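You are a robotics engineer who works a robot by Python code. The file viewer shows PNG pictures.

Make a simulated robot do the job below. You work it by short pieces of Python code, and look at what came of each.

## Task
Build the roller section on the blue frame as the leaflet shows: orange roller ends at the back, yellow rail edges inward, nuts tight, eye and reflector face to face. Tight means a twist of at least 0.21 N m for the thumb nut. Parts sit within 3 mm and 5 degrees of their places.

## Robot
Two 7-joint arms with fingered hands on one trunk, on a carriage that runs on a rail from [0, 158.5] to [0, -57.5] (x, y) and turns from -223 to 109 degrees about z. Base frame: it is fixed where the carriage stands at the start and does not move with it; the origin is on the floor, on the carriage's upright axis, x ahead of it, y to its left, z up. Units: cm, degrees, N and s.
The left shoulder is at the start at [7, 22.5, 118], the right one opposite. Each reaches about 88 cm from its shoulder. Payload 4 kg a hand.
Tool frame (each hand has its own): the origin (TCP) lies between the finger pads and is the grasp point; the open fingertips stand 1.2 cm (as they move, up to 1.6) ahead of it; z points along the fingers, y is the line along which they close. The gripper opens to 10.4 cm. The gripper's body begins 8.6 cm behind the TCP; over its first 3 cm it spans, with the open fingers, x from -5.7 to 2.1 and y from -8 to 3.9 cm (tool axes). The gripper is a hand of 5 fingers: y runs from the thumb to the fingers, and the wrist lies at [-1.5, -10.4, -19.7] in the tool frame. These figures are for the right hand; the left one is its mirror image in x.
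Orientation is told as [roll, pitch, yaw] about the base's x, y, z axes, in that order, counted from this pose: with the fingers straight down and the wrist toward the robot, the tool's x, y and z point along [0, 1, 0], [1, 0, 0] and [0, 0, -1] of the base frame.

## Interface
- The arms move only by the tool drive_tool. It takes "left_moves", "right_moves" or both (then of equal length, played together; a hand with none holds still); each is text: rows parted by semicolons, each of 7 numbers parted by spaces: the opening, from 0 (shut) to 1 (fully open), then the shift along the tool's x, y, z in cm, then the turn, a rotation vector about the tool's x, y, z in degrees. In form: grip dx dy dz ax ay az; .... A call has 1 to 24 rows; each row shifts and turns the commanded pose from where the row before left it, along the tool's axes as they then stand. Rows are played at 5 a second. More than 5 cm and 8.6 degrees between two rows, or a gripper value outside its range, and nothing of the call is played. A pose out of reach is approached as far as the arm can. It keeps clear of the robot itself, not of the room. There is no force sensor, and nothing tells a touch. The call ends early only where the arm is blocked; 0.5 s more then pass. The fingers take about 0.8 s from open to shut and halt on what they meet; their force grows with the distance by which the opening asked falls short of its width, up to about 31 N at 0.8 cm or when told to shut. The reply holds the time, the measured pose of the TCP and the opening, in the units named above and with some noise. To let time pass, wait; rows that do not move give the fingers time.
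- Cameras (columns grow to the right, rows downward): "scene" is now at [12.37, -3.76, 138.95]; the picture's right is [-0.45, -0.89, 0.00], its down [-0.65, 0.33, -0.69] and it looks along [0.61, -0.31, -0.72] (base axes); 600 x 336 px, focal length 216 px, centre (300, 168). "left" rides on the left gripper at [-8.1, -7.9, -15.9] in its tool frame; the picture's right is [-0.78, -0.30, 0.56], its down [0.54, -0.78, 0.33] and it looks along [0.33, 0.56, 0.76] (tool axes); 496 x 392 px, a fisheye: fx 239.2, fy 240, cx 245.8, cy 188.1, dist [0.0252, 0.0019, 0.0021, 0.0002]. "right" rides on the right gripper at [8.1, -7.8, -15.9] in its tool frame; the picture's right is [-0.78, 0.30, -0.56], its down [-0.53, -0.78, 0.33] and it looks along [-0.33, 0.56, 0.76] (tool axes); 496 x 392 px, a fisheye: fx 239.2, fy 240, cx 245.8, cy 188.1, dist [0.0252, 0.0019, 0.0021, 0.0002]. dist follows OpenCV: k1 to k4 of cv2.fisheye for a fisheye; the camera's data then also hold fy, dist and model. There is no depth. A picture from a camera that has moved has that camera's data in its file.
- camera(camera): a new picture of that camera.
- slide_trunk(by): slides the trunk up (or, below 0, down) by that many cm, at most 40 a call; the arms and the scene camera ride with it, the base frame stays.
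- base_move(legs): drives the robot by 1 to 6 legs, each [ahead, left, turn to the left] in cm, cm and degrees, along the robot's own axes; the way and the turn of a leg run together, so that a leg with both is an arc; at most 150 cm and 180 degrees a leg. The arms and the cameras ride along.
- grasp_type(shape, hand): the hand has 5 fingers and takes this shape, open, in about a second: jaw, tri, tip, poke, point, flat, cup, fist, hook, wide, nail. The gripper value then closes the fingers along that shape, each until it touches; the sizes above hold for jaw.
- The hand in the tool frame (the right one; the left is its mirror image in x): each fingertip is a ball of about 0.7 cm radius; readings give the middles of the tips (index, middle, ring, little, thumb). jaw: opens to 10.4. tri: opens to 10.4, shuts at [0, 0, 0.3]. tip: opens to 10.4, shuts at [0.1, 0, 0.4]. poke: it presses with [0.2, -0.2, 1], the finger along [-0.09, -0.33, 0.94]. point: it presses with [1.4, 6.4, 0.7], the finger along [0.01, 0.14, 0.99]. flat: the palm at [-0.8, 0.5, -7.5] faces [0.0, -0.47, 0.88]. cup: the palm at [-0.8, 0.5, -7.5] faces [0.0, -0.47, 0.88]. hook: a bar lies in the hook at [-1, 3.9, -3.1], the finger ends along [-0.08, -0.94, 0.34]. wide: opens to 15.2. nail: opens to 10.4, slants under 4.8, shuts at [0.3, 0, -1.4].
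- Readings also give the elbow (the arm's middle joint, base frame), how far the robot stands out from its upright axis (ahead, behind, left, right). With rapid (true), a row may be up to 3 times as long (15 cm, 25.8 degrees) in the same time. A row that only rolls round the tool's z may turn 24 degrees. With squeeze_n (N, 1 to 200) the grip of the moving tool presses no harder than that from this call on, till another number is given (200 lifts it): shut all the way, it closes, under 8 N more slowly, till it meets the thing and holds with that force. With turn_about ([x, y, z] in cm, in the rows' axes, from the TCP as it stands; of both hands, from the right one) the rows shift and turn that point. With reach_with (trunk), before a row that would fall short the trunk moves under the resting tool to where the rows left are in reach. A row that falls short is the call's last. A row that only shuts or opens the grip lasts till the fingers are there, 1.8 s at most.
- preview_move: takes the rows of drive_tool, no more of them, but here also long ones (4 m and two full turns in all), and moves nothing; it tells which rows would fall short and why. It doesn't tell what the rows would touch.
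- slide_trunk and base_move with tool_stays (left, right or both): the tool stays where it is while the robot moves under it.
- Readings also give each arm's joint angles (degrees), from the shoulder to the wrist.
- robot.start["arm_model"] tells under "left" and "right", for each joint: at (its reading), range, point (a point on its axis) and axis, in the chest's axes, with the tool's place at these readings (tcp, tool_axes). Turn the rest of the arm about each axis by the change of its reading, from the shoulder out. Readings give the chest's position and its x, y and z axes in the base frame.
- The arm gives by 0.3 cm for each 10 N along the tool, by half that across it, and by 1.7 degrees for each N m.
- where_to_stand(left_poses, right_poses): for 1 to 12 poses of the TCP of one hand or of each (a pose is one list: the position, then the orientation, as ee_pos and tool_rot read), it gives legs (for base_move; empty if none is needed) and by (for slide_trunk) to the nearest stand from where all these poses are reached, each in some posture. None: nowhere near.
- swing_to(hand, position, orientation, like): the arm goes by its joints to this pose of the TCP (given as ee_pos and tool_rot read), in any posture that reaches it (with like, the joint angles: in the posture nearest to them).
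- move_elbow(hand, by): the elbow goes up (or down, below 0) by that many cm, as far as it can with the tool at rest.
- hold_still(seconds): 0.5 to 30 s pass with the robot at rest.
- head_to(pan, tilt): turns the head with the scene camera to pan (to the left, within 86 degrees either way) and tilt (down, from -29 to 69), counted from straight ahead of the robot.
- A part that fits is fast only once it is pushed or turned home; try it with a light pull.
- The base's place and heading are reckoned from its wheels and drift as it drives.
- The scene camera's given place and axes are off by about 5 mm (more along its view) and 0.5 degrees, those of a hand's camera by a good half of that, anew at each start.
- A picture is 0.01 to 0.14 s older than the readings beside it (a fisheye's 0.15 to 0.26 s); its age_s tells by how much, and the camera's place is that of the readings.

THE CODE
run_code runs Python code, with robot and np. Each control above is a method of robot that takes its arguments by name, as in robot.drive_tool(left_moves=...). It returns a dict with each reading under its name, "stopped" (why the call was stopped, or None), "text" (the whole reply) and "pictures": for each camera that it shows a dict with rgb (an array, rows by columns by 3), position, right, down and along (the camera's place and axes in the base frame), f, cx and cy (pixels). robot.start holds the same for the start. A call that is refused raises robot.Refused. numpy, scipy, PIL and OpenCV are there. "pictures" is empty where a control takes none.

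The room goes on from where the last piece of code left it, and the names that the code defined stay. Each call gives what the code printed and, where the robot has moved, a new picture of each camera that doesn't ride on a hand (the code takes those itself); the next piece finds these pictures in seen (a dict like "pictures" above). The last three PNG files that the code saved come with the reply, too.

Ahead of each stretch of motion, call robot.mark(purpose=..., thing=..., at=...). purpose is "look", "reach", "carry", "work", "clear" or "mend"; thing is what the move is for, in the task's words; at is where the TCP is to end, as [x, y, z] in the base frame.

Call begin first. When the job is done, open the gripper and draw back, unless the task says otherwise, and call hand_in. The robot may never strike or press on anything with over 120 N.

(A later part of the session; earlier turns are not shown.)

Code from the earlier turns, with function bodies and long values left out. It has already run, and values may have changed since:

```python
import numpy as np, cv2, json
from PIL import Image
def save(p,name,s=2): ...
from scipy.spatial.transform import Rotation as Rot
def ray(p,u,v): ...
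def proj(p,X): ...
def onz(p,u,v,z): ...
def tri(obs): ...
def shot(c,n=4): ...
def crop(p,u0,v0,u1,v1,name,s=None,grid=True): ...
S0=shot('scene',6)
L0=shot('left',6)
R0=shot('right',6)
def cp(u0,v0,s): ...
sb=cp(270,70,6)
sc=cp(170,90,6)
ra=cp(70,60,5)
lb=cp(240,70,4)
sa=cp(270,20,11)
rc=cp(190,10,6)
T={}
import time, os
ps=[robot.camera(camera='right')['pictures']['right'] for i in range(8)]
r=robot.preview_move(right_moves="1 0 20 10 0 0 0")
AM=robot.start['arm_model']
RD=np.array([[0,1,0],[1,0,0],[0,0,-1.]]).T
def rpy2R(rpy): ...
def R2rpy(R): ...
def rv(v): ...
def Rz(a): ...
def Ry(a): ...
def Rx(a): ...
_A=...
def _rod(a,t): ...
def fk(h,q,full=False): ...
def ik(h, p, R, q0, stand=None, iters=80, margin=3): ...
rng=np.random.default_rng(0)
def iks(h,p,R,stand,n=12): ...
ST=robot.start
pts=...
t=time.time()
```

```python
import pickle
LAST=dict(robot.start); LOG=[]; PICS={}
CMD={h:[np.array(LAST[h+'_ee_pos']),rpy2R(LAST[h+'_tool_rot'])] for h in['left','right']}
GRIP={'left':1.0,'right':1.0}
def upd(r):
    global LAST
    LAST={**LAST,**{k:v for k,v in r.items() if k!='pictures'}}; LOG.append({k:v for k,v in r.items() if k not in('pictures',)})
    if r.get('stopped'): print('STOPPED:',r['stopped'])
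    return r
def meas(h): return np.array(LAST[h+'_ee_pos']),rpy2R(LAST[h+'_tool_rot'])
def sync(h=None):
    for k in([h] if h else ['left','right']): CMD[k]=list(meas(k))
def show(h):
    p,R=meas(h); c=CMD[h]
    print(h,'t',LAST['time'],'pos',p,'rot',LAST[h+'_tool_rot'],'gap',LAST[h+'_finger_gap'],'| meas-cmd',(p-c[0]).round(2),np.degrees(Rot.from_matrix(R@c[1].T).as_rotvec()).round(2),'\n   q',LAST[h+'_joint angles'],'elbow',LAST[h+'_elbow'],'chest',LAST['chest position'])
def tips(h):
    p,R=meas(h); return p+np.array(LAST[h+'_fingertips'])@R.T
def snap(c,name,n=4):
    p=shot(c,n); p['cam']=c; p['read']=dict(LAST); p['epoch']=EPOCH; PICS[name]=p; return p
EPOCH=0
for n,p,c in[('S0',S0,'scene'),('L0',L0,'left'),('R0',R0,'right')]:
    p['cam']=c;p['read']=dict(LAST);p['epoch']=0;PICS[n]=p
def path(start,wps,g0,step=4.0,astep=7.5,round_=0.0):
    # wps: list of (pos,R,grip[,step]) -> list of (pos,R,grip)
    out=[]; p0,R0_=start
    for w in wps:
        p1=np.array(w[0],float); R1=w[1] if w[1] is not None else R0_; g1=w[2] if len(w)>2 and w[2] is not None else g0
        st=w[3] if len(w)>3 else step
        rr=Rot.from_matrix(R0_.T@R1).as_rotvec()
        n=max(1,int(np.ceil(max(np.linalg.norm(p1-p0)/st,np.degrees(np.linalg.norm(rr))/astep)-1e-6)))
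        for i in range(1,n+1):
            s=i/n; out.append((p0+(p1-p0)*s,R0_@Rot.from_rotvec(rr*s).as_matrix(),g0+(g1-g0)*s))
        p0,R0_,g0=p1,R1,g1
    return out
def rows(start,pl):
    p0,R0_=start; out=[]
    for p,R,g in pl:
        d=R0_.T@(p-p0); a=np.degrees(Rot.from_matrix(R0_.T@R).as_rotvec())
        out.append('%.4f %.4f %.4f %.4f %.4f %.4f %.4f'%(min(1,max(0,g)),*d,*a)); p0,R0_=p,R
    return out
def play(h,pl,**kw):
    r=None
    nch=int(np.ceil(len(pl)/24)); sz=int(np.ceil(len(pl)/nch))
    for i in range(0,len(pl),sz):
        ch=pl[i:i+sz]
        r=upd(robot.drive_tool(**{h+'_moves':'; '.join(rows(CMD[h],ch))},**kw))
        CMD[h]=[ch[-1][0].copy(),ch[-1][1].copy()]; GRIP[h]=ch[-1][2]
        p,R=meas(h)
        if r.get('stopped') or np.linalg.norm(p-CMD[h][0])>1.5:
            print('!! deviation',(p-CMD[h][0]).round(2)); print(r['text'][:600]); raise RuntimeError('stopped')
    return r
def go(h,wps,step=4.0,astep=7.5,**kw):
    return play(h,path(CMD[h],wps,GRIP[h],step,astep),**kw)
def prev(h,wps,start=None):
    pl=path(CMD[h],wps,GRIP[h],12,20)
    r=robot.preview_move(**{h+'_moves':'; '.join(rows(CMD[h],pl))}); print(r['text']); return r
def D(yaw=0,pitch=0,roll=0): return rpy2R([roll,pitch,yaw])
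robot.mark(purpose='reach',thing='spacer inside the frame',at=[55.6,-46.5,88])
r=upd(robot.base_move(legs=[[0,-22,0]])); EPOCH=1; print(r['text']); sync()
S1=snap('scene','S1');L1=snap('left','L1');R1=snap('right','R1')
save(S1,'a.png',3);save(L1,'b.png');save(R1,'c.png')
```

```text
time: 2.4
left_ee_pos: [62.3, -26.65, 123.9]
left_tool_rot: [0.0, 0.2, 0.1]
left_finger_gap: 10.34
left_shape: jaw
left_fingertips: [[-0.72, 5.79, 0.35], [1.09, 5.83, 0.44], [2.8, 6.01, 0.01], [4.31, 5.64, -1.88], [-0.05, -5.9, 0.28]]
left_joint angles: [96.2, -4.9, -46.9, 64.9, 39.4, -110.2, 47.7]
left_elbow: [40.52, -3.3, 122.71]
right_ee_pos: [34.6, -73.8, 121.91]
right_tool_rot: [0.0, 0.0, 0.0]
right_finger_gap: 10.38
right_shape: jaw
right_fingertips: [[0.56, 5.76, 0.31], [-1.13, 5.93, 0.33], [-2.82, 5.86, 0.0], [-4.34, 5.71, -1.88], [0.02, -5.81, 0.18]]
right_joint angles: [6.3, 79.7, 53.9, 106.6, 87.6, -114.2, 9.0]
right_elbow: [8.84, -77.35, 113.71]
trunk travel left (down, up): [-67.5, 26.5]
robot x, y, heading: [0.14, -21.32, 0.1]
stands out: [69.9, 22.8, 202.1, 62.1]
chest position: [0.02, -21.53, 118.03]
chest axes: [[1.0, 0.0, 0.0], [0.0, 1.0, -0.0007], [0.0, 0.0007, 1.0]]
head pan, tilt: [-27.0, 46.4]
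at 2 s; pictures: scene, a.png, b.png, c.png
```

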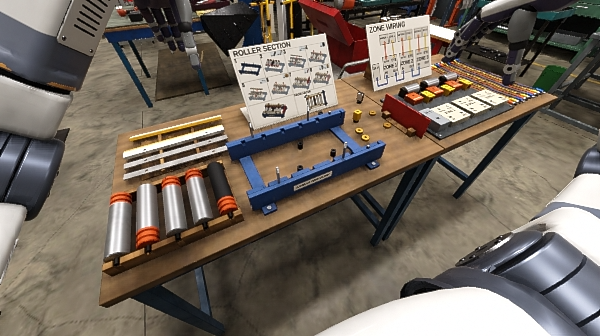

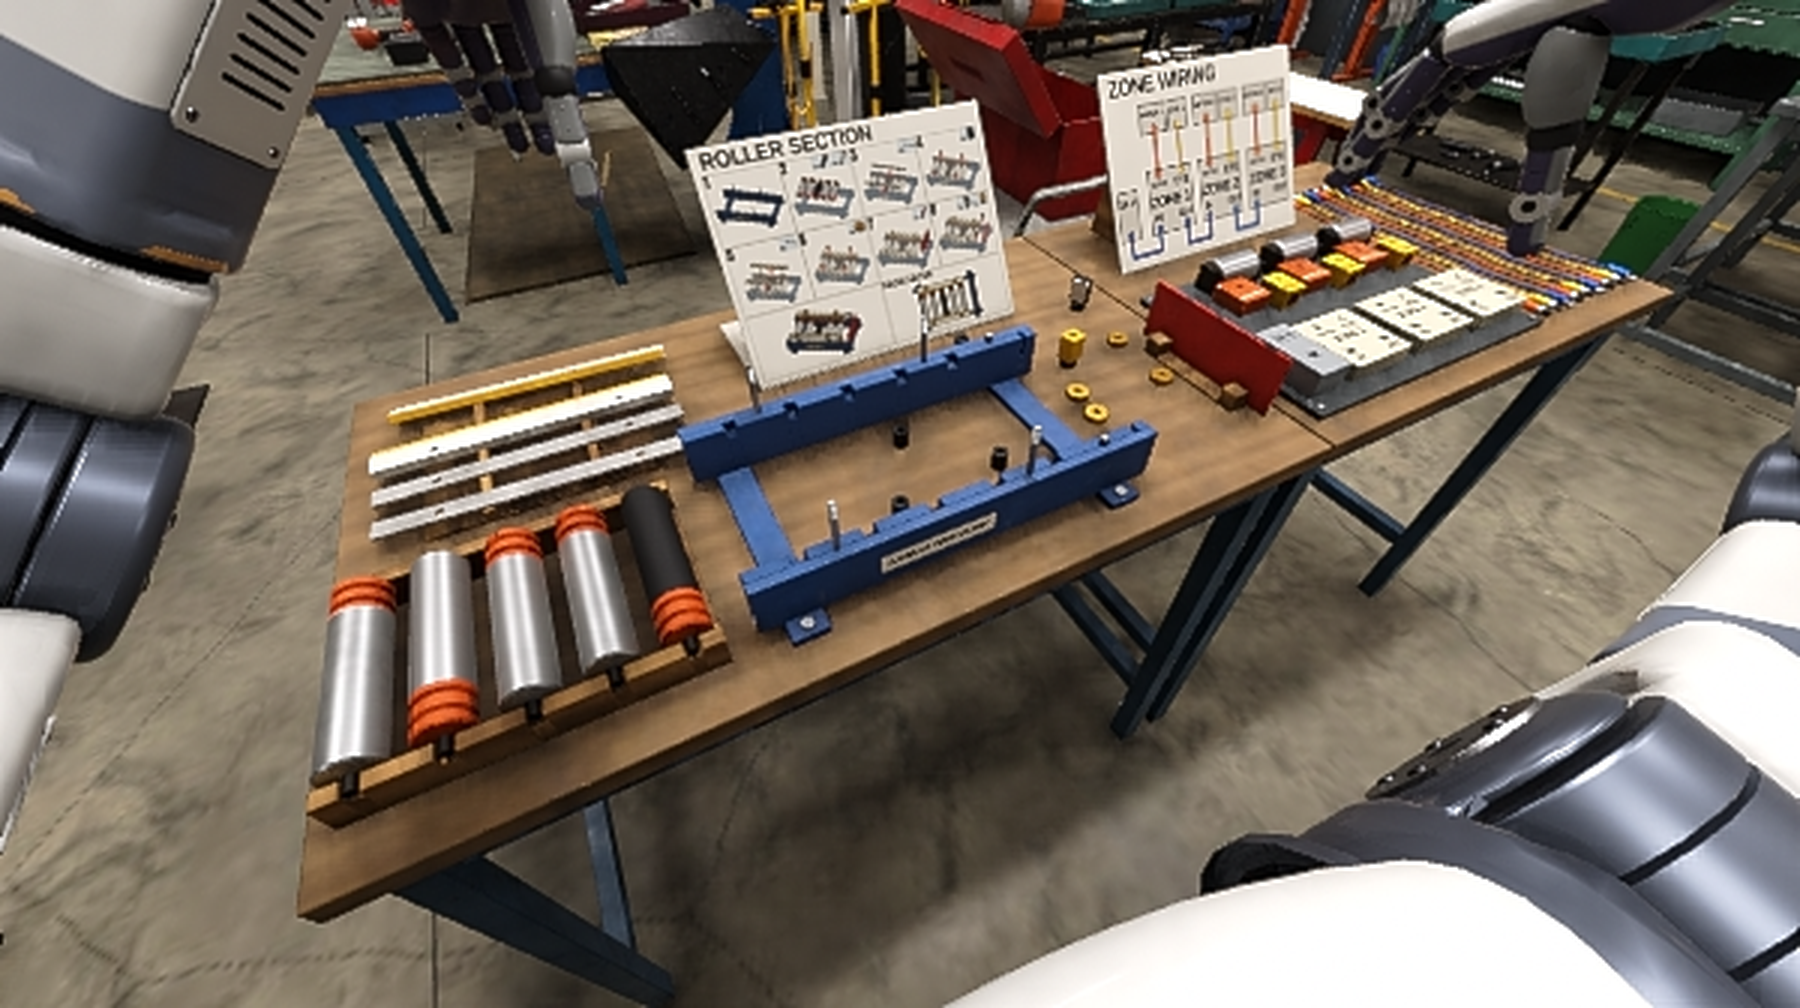

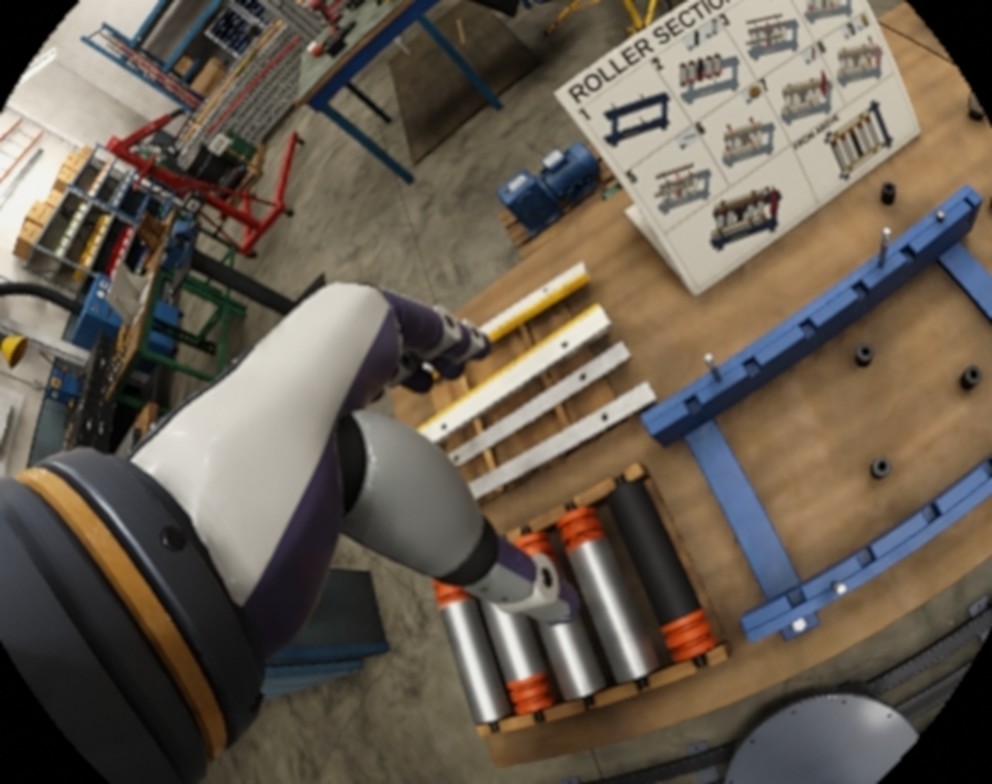

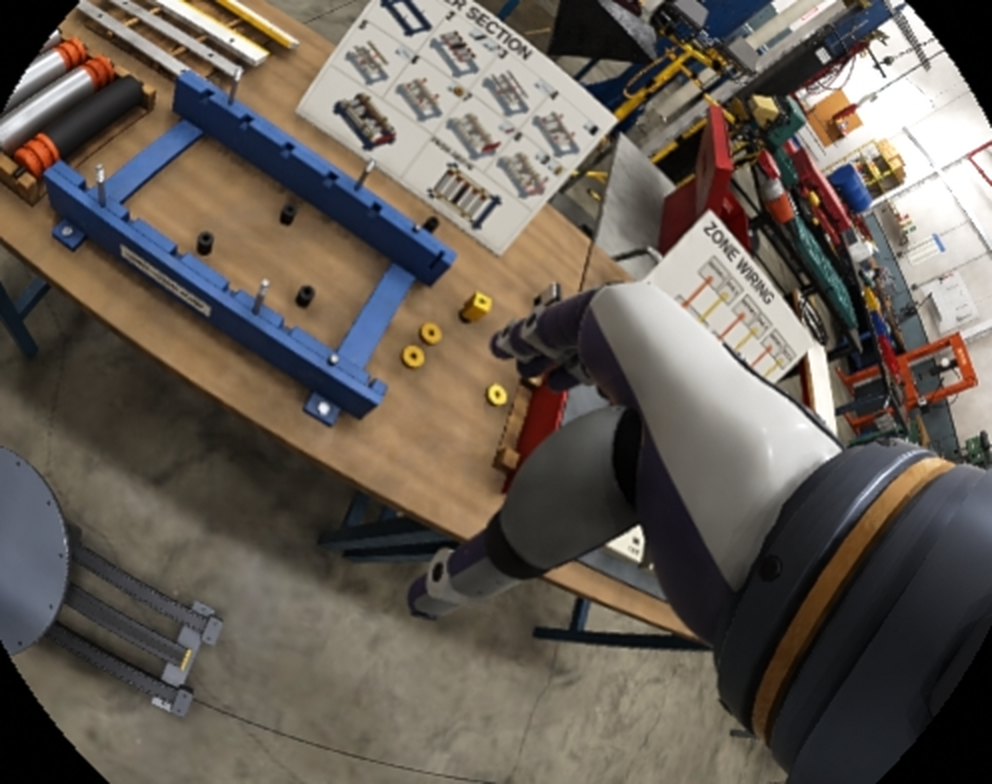

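```python
robot.mark(purpose='reach',thing='spacer inside the frame',at=[65.6,-51.5,87.5])
r=upd(robot.grasp_type(shape='tri',hand='right')); print(LAST['right_fingertips'],LAST['right_finger_gap'])
prev('right',[([60,-55,113],D(15),0.4),([65.6,-51.5,100],D(45),0.4),([65.6,-51.5,87.5],D(45),0.4)])
go('right',[([60,-55,113],D(15),0.4)]); show('right'); print(LAST['right_fingertips'])
R2=snap('right','R2'); S2=snap('scene','S2'); L2=snap('left','L2')
save(R2,'a.png',3); save(L2,'b.png',2); save(S2,'c.png',3)
```

```text
[[0.82, 5.78, 0.29], [-0.89, 5.89, 0.42], [-2.62, -0.67, -5.02], [-3.71, -0.93, -5.66], [0.02, -5.81, 0.18]] 10.2
right hand would fall short: row 7 (row 7: joint 1, 5 at its end (1 is at the shoulder); short by 3.1 cm and 0.0 degrees; another posture of the arm reaches the last pose; with reach_with the robot looks for a place from which the rows are in reach)
right fingertips at the last pose, as now bent (base frame): [[69.0, -46.7, 87.2], [70.4, -47.9, 87.1], [66.9, -53.7, 92.5], [67.5, -54.7, 93.1], [61.4, -55.6, 87.3]]
right t 5.6 pos [ 59.83 -54.46 113.36] rot [0.1, 0.2, 15.0] gap 4.24 | meas-cmd [-0.17  0.54  0.36] [ 0.04  0.22 -0.  ] 
   q [-35.8, 125.9, 39.8, 93.7, 110.4, -50.4, 13.4] elbow [20.62, -70.92, 134.29] chest [0.06, -21.61, 117.95]
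[[0.86, 2.7, 0.41], [-0.92, 2.79, 0.49], [-2.4, -0.61, -5.52], [-3.7, -0.78, -6.21], [-0.03, -2.85, 0.23]]
at 6 s; pictures: scene, a.png, b.png, c.png
```

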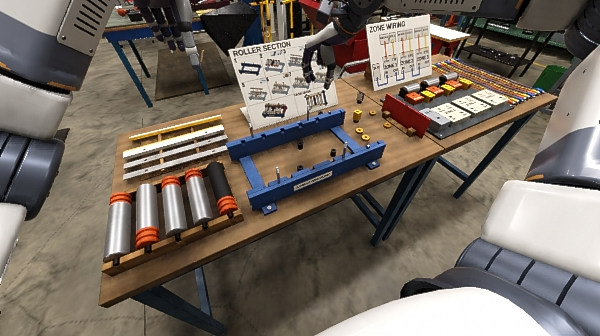

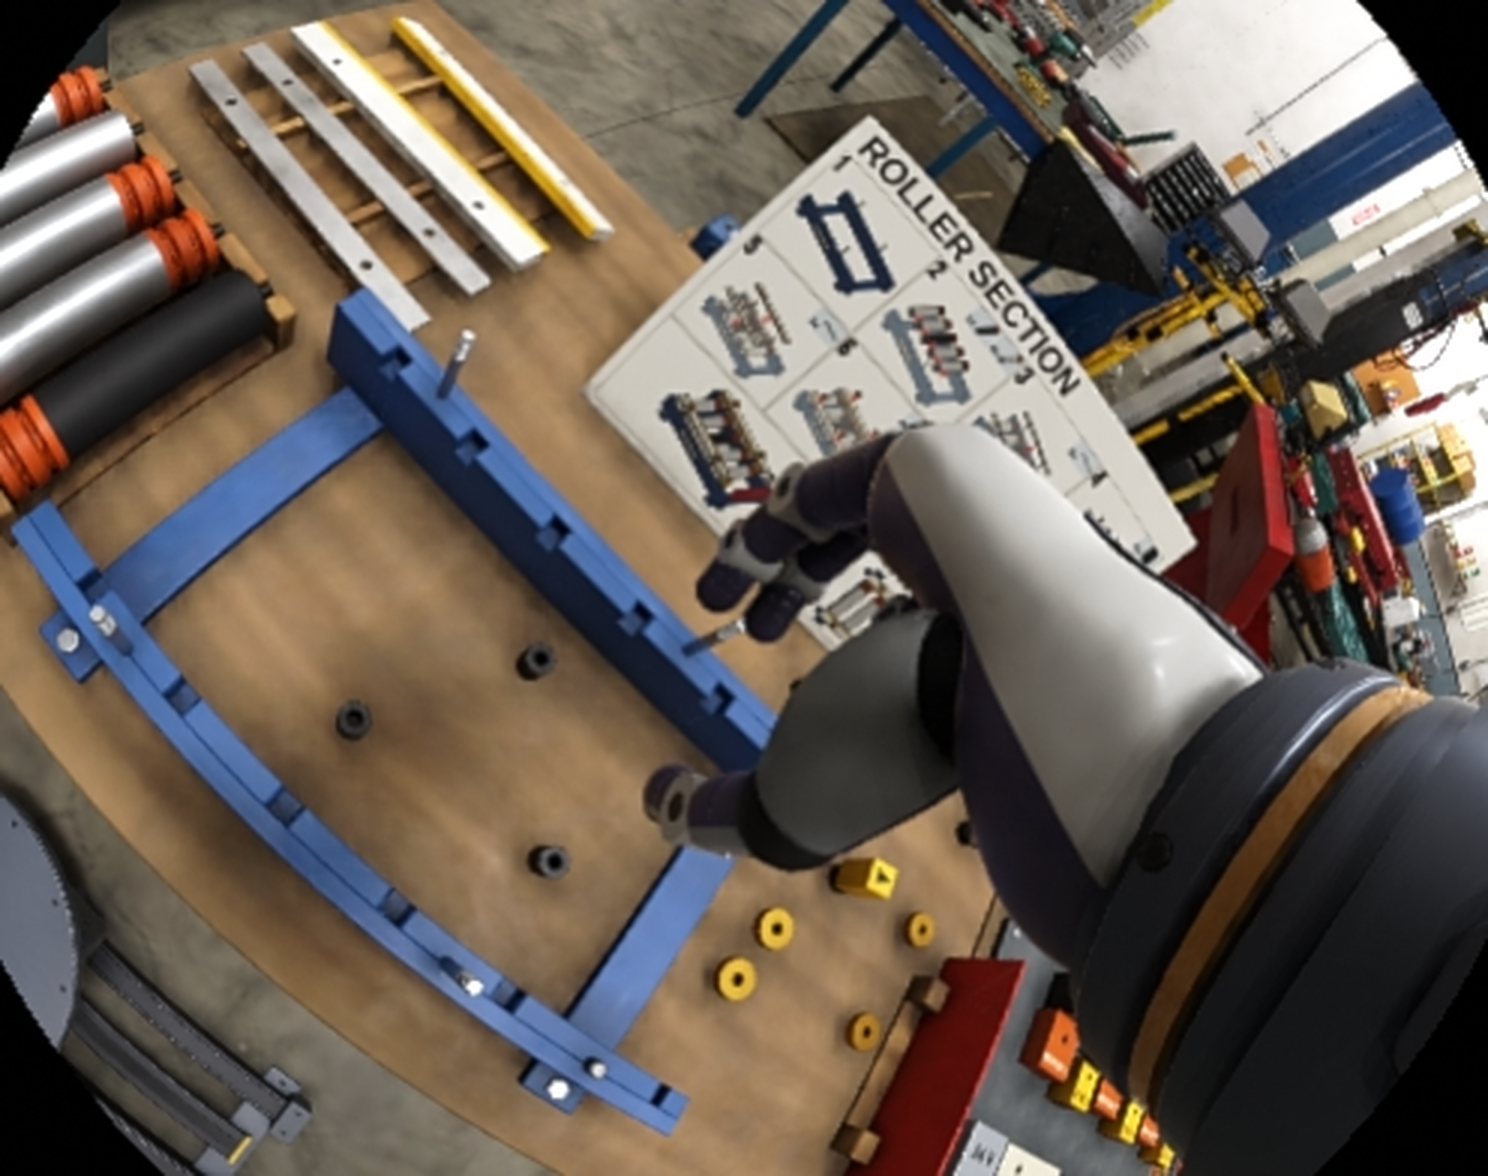

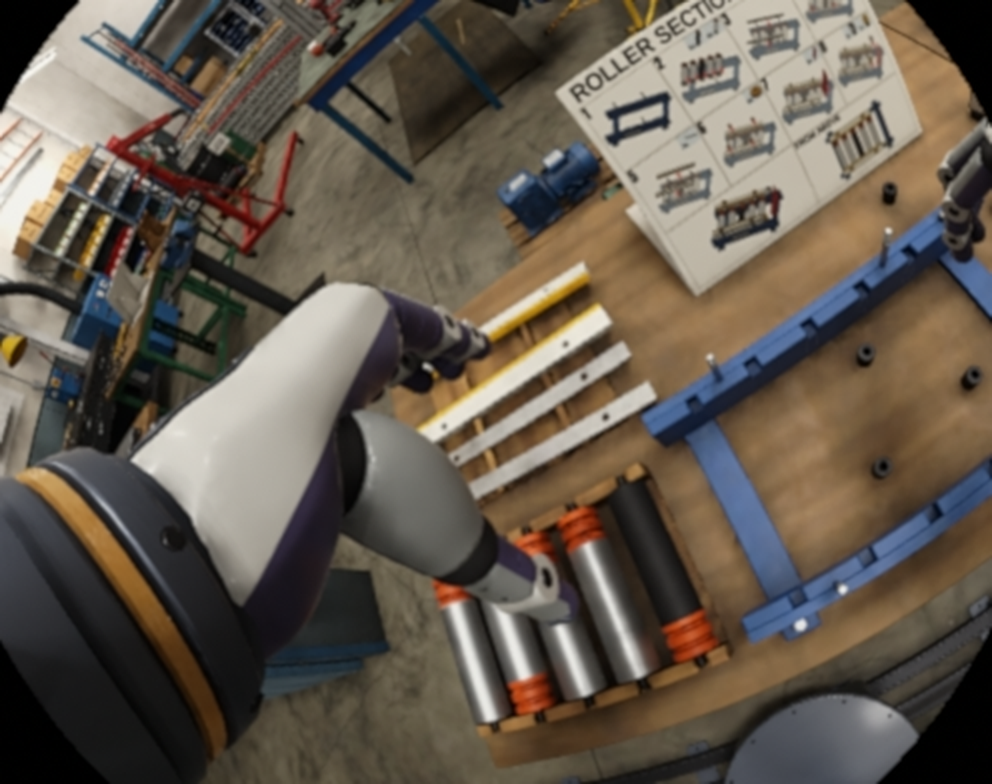

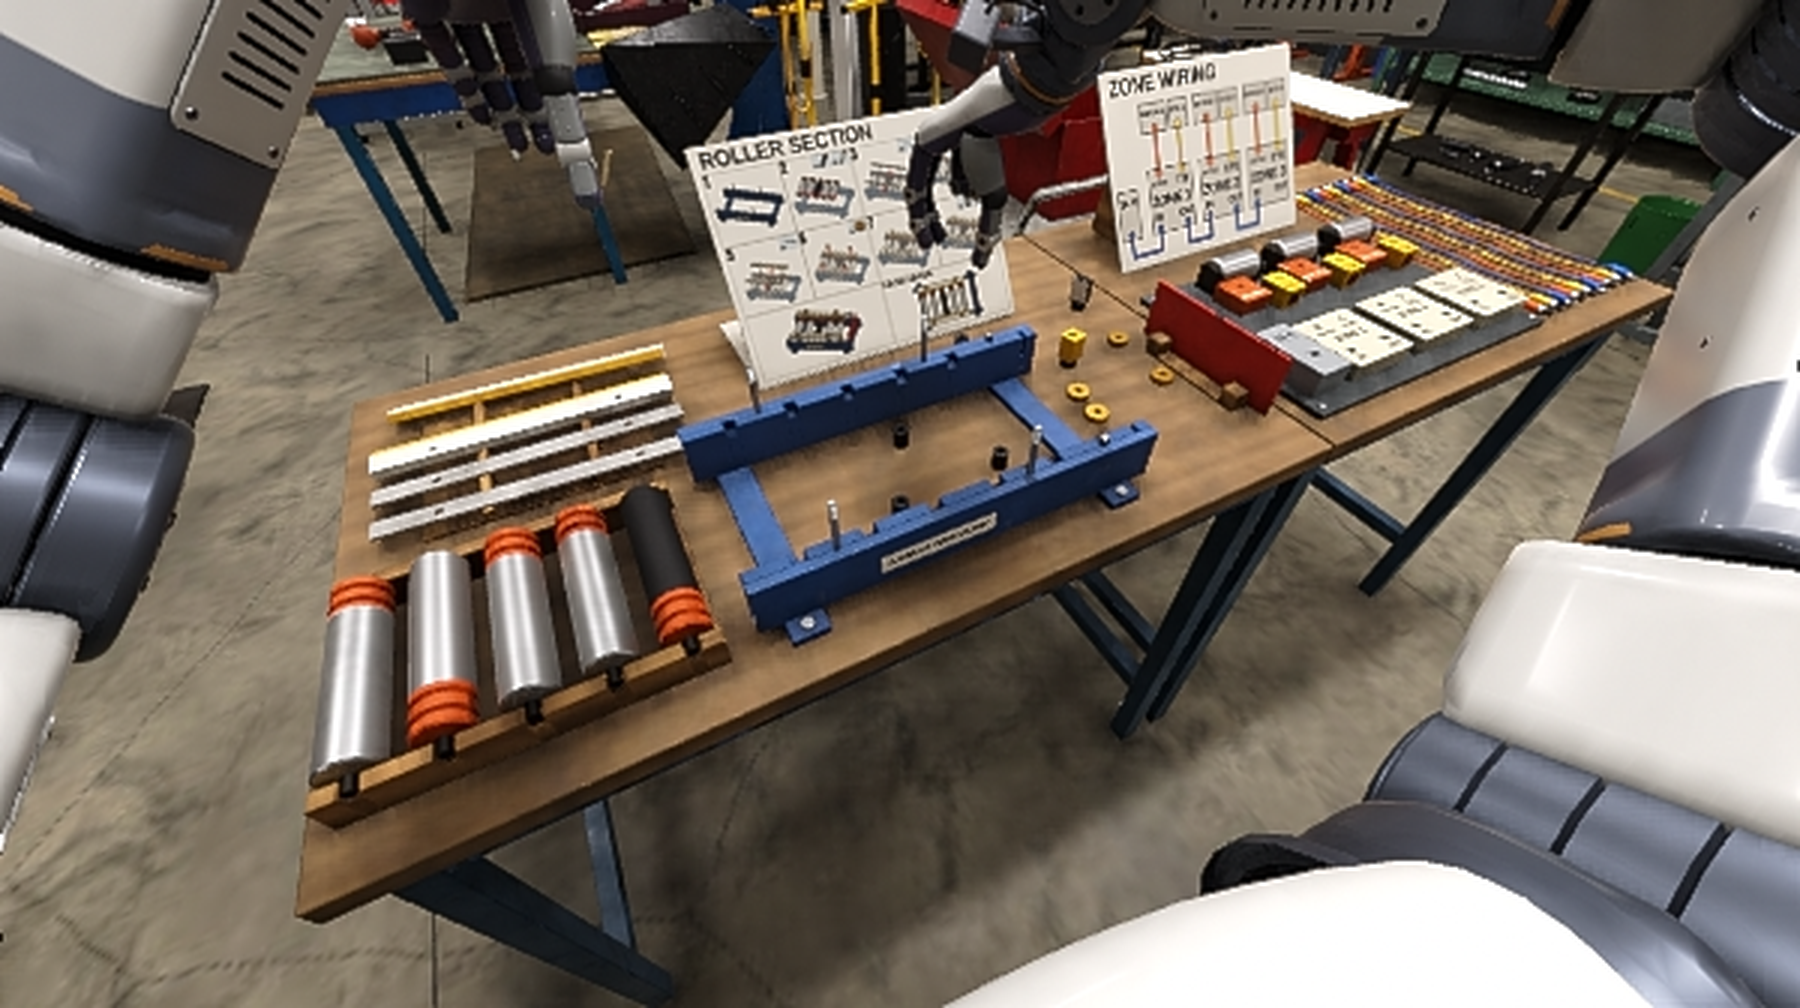

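```python
def stand():
    c=LAST['chest position']; ax=np.array(LAST['chest axes']); return (c[1],np.degrees(np.arctan2(ax[0][1],ax[0][0])),c[2])
def fkw(h,q,st=None):
    st=st or stand(); B=Rz(st[1]); o=np.array([0,st[0],st[2]])
    p,R,pts,axs=fk(h,q,True); return B@p+o,B@R,pts@B.T+o
q0=np.array(LAST['right_joint angles']); print(fkw('right',q0)[0],R2rpy(fkw('right',q0)[1]))
for tgt,yaw in[([62,-52,107],30),([58,-52,108],20)]:
  o=iks('right',tgt,D(yaw),stand(),40)
  for mg,q in o:
    if q[1]<90 and q[5]<0:
        tr=np.array([fkw('right',q0+(q-q0)*s)[0] for s in np.linspace(0,1,21)])
        ln=np.array([tr[0]+(tr[-1]-tr[0])*s for s in np.linspace(0,1,21)])
        print(round(mg),q.round(),'dev',np.linalg.norm(tr-ln,axis=1).max().round(1),tr[10].round(),tr[:,2].min().round(1),'elbow',fkw('right',q)[2][3].round())
def rectify(p,O,U,V,w,h,s):
    a,b=np.meshgrid(np.arange(int(w*s))/s,np.arange(int(h*s))/s)
    X=np.array(O)+a[...,None]*np.array(U)+b[...,None]*np.array(V)
    uv=proj(p,X).astype(np.float32)
    return cv2.remap(p['rgb'],uv[...,0],uv[...,1],cv2.INTER_CUBIC)
V=(np.array([85.4,-40.4,86])-np.array([99,-40.2,112.3]));V/=np.linalg.norm(V)
Image.fromarray(rectify(R2,np.array([99,-39,112.3])-V,[0,-1,0],V,43,33,30)).save('a.png')
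Image.fromarray(rectify(L1,np.array([99,-39,112.3])-V,[0,-1,0],V,43,33,30)).save('b.png')
```

```text
[ 59.84735743 -54.62062518 113.37889633] [ 0.1487334   0.11217335 15.00076183]
32 [ 69.  52. -42.  90.  76. -83.  -2.] dev 24.7 [ 51. -76. 107.] 102.7 elbow [ 28. -70. 111.]
29 [ 65.  49. -36.  90.  73. -86.  -3.] dev 24.9 [ 51. -76. 107.] 102.5 elbow [ 29. -69. 110.]
27 [ 64.  48. -33.  90.  71. -88.  -3.] dev 25.0 [ 51. -76. 107.] 102.5 elbow [ 29. -69. 109.]
22 [ 60.  43. -25.  90.  65. -93.  -5.] dev 25.6 [ 51. -76. 107.] 102.1 elbow [ 30. -67. 107.]
21 [ 59.  42. -23.  90.  64. -94.  -6.] dev 25.7 [ 50. -76. 107.] 102.0 elbow [ 30. -66. 106.]
15 [  57.   36.  -14.   90.   57. -100.   -9.] dev 26.6 [ 50. -77. 106.] 101.4 elbow [ 31. -64. 104.]
12 [  56.   33.  -11.   90.   54. -103.  -11.] dev 27.0 [ 50. -78. 106.] 101.2 elbow [ 32. -62. 104.]
10 [ 132.   52. -137.   90.  119.  -43.   -7.] dev 23.2 [ 54. -69. 101.] 99.6 elbow [ 24. -70. 132.]
42 [ 92.  65. -76. 102.  83. -70.  18.] dev 22.1 [ 50. -73. 108.] 104.4 elbow [ 23. -74. 119.]
40 [ 82.  63. -63. 102.  80. -75.  17.] dev 21.9 [ 50. -73. 108.] 104.6 elbow [ 24. -74. 117.]
31 [ 68.  58. -43. 102.  73. -84.  15.] dev 21.7 [ 50. -73. 108.] 104.4 elbow [ 25. -72. 112.]
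31 [ 68.  58. -42. 102.  73. -84.  15.] dev 21.7 [ 50. -73. 108.] 104.4 elbow [ 25. -72. 112.]
30 [ 67.  57. -41. 102.  72. -85.  15.] dev 21.8 [ 50. -73. 108.] 104.4 elbow [ 25. -72. 112.]
23 [ 60.  52. -30. 102.  67. -92.  12.] dev 22.1 [ 50. -73. 108.] 104.0 elbow [ 27. -70. 109.]
23 [ 59.  51. -29. 102.  67. -92.  12.] dev 22.1 [ 50. -73. 108.] 104.0 elbow [ 27. -70. 108.]
22 [ 59.  51. -28. 102.  66. -93.  12.] dev 22.1 [ 50. -73. 108.] 103.9 elbow [ 27. -70. 108.]
13 [  54.   42.  -16.  102.   58. -102.    7.] dev 23.1 [ 49. -74. 107.] 103.1 elbow [ 29. -66. 104.]
11 [  53.   40.  -13.  102.   56. -104.    6.] dev 23.4 [ 49. -74. 107.] 102.9 elbow [ 29. -66. 104.]
9 [  52.   37.  -10.  102.   53. -106.    4.] dev 23.9 [ 49. -75. 107.] 102.6 elbow [ 30. -64. 103.]
4 [  52.   32.   -5.  102.   47. -111.   -0.] dev 24.7 [ 49. -75. 106.] 102.2 elbow [ 31. -62. 101.]
at 6 s; pictures: a.png, b.png
```

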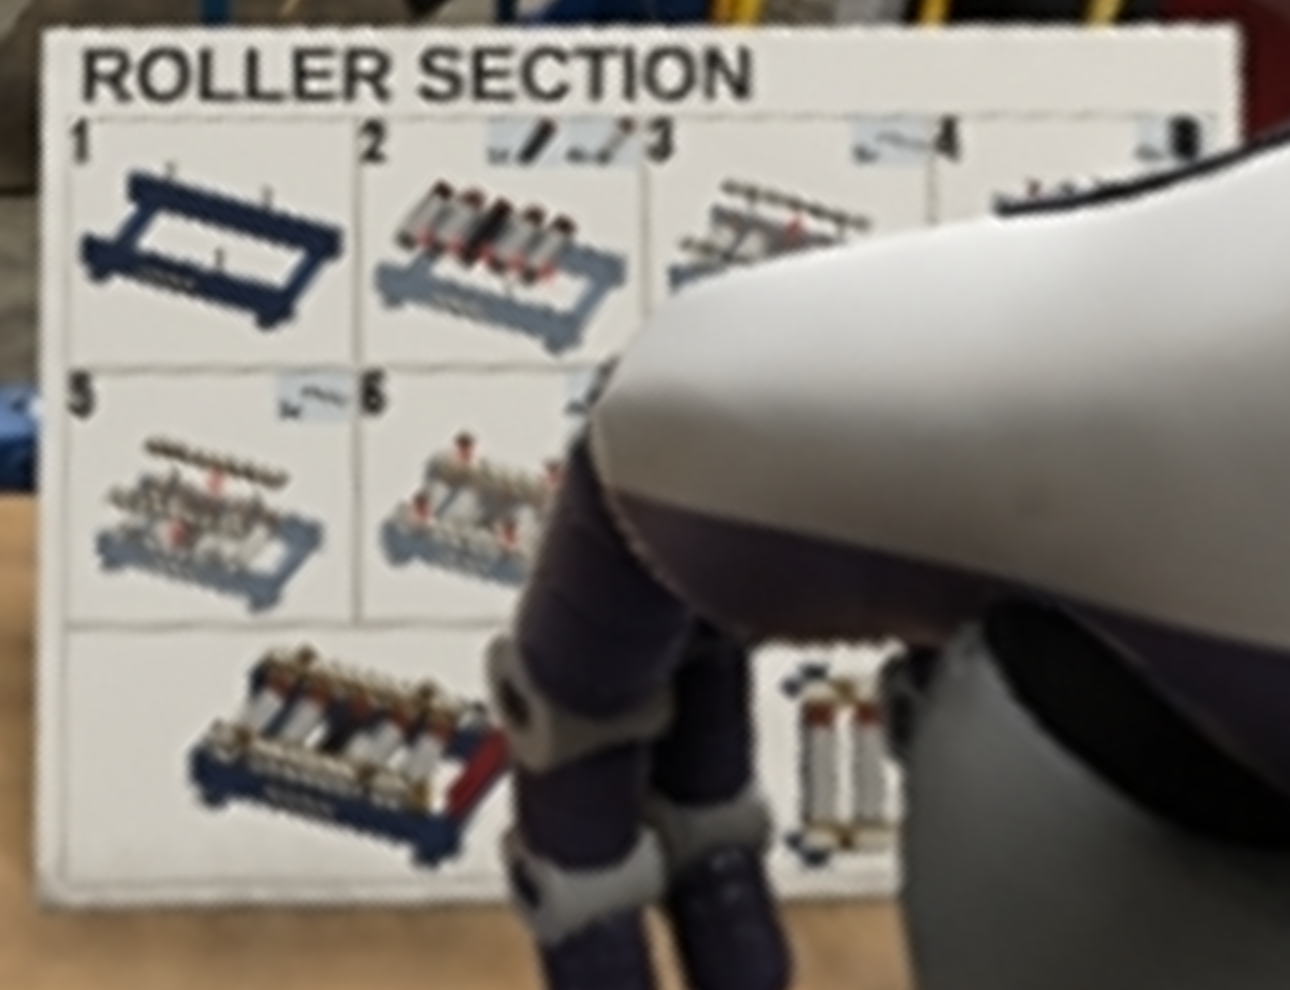

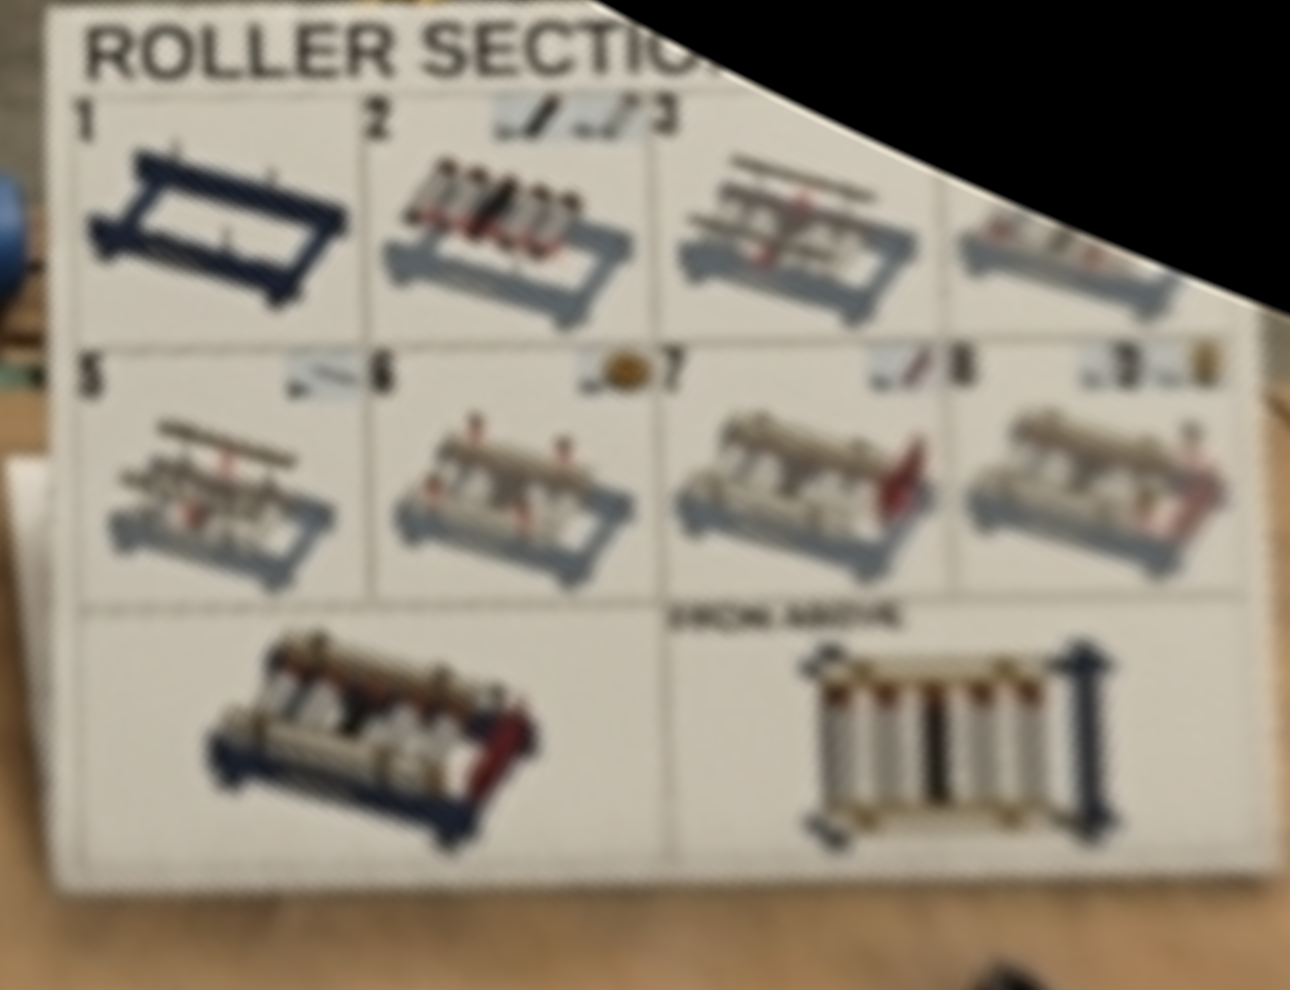

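```python
tgt=[55,-59,109];yaw=0
o=iks('right',tgt,D(yaw),stand(),40)
c=[]
for mg,q in o:
    if q[1]<90 and q[5]<0:
        tr=np.array([fkw('right',q0+(q-q0)*s)[0] for s in np.linspace(0,1,21)])
        ln=np.array([tr[0]+(tr[-1]-tr[0])*s for s in np.linspace(0,1,21)])
        c.append((mg,q)); print(round(mg),q.round(),'dev',np.linalg.norm(tr-ln,axis=1).max().round(1),tr[10].round(),tr[:,2].min().round(1),'elbow',fkw('right',q)[2][3].round())
        if len(c)>4: break
robot.mark(purpose='reach',thing='spacer inside the frame',at=[56.9,-59.7,87.5])
try:
    r=upd(robot.swing_to(hand='right',position=tgt,orientation=[0,0,yaw],like=[float(x) for x in c[0][1]]))
    CMD['right']=[np.array(tgt,float),D(yaw)]; show('right')
    R3=snap('right','R3'); save(R3,'a.png',3)
except robot.Refused as e: print(e)
```

```text
37 [ 116.   74. -102.  107.   80.  -70.   35.] dev 21.1 [ 48. -74. 108.] 105.2 elbow [ 17. -76. 123.]
37 [ 116.   74. -101.  107.   80.  -70.   35.] dev 21.1 [ 48. -74. 108.] 105.2 elbow [ 17. -76. 122.]
35 [ 81.  72. -60. 107.  73. -80.  33.] dev 19.2 [ 49. -74. 110.] 106.5 elbow [ 19. -76. 117.]
31 [ 70.  70. -47. 107.  70. -84.  31.] dev 18.7 [ 49. -73. 110.] 106.6 elbow [ 20. -75. 115.]
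24 [ 59.  64. -31. 107.  65. -91.  29.] dev 18.4 [ 49. -73. 110.] 106.6 elbow [ 21. -74. 111.]
right t 11.0 pos [ 54.93 -59.09 108.97] rot [0.0, 0.2, 0.1] gap 4.03 | meas-cmd [-0.07 -0.09 -0.03] [-0.   0.2  0.1] 
   q [102.3, 74.6, -88.2, 107.9, 76.7, -71.4, 35.4] elbow [17.52, -76.48, 122.06] chest [-0.04, -21.52, 119.34]
at 11 s; pictures: scene, a.png
```

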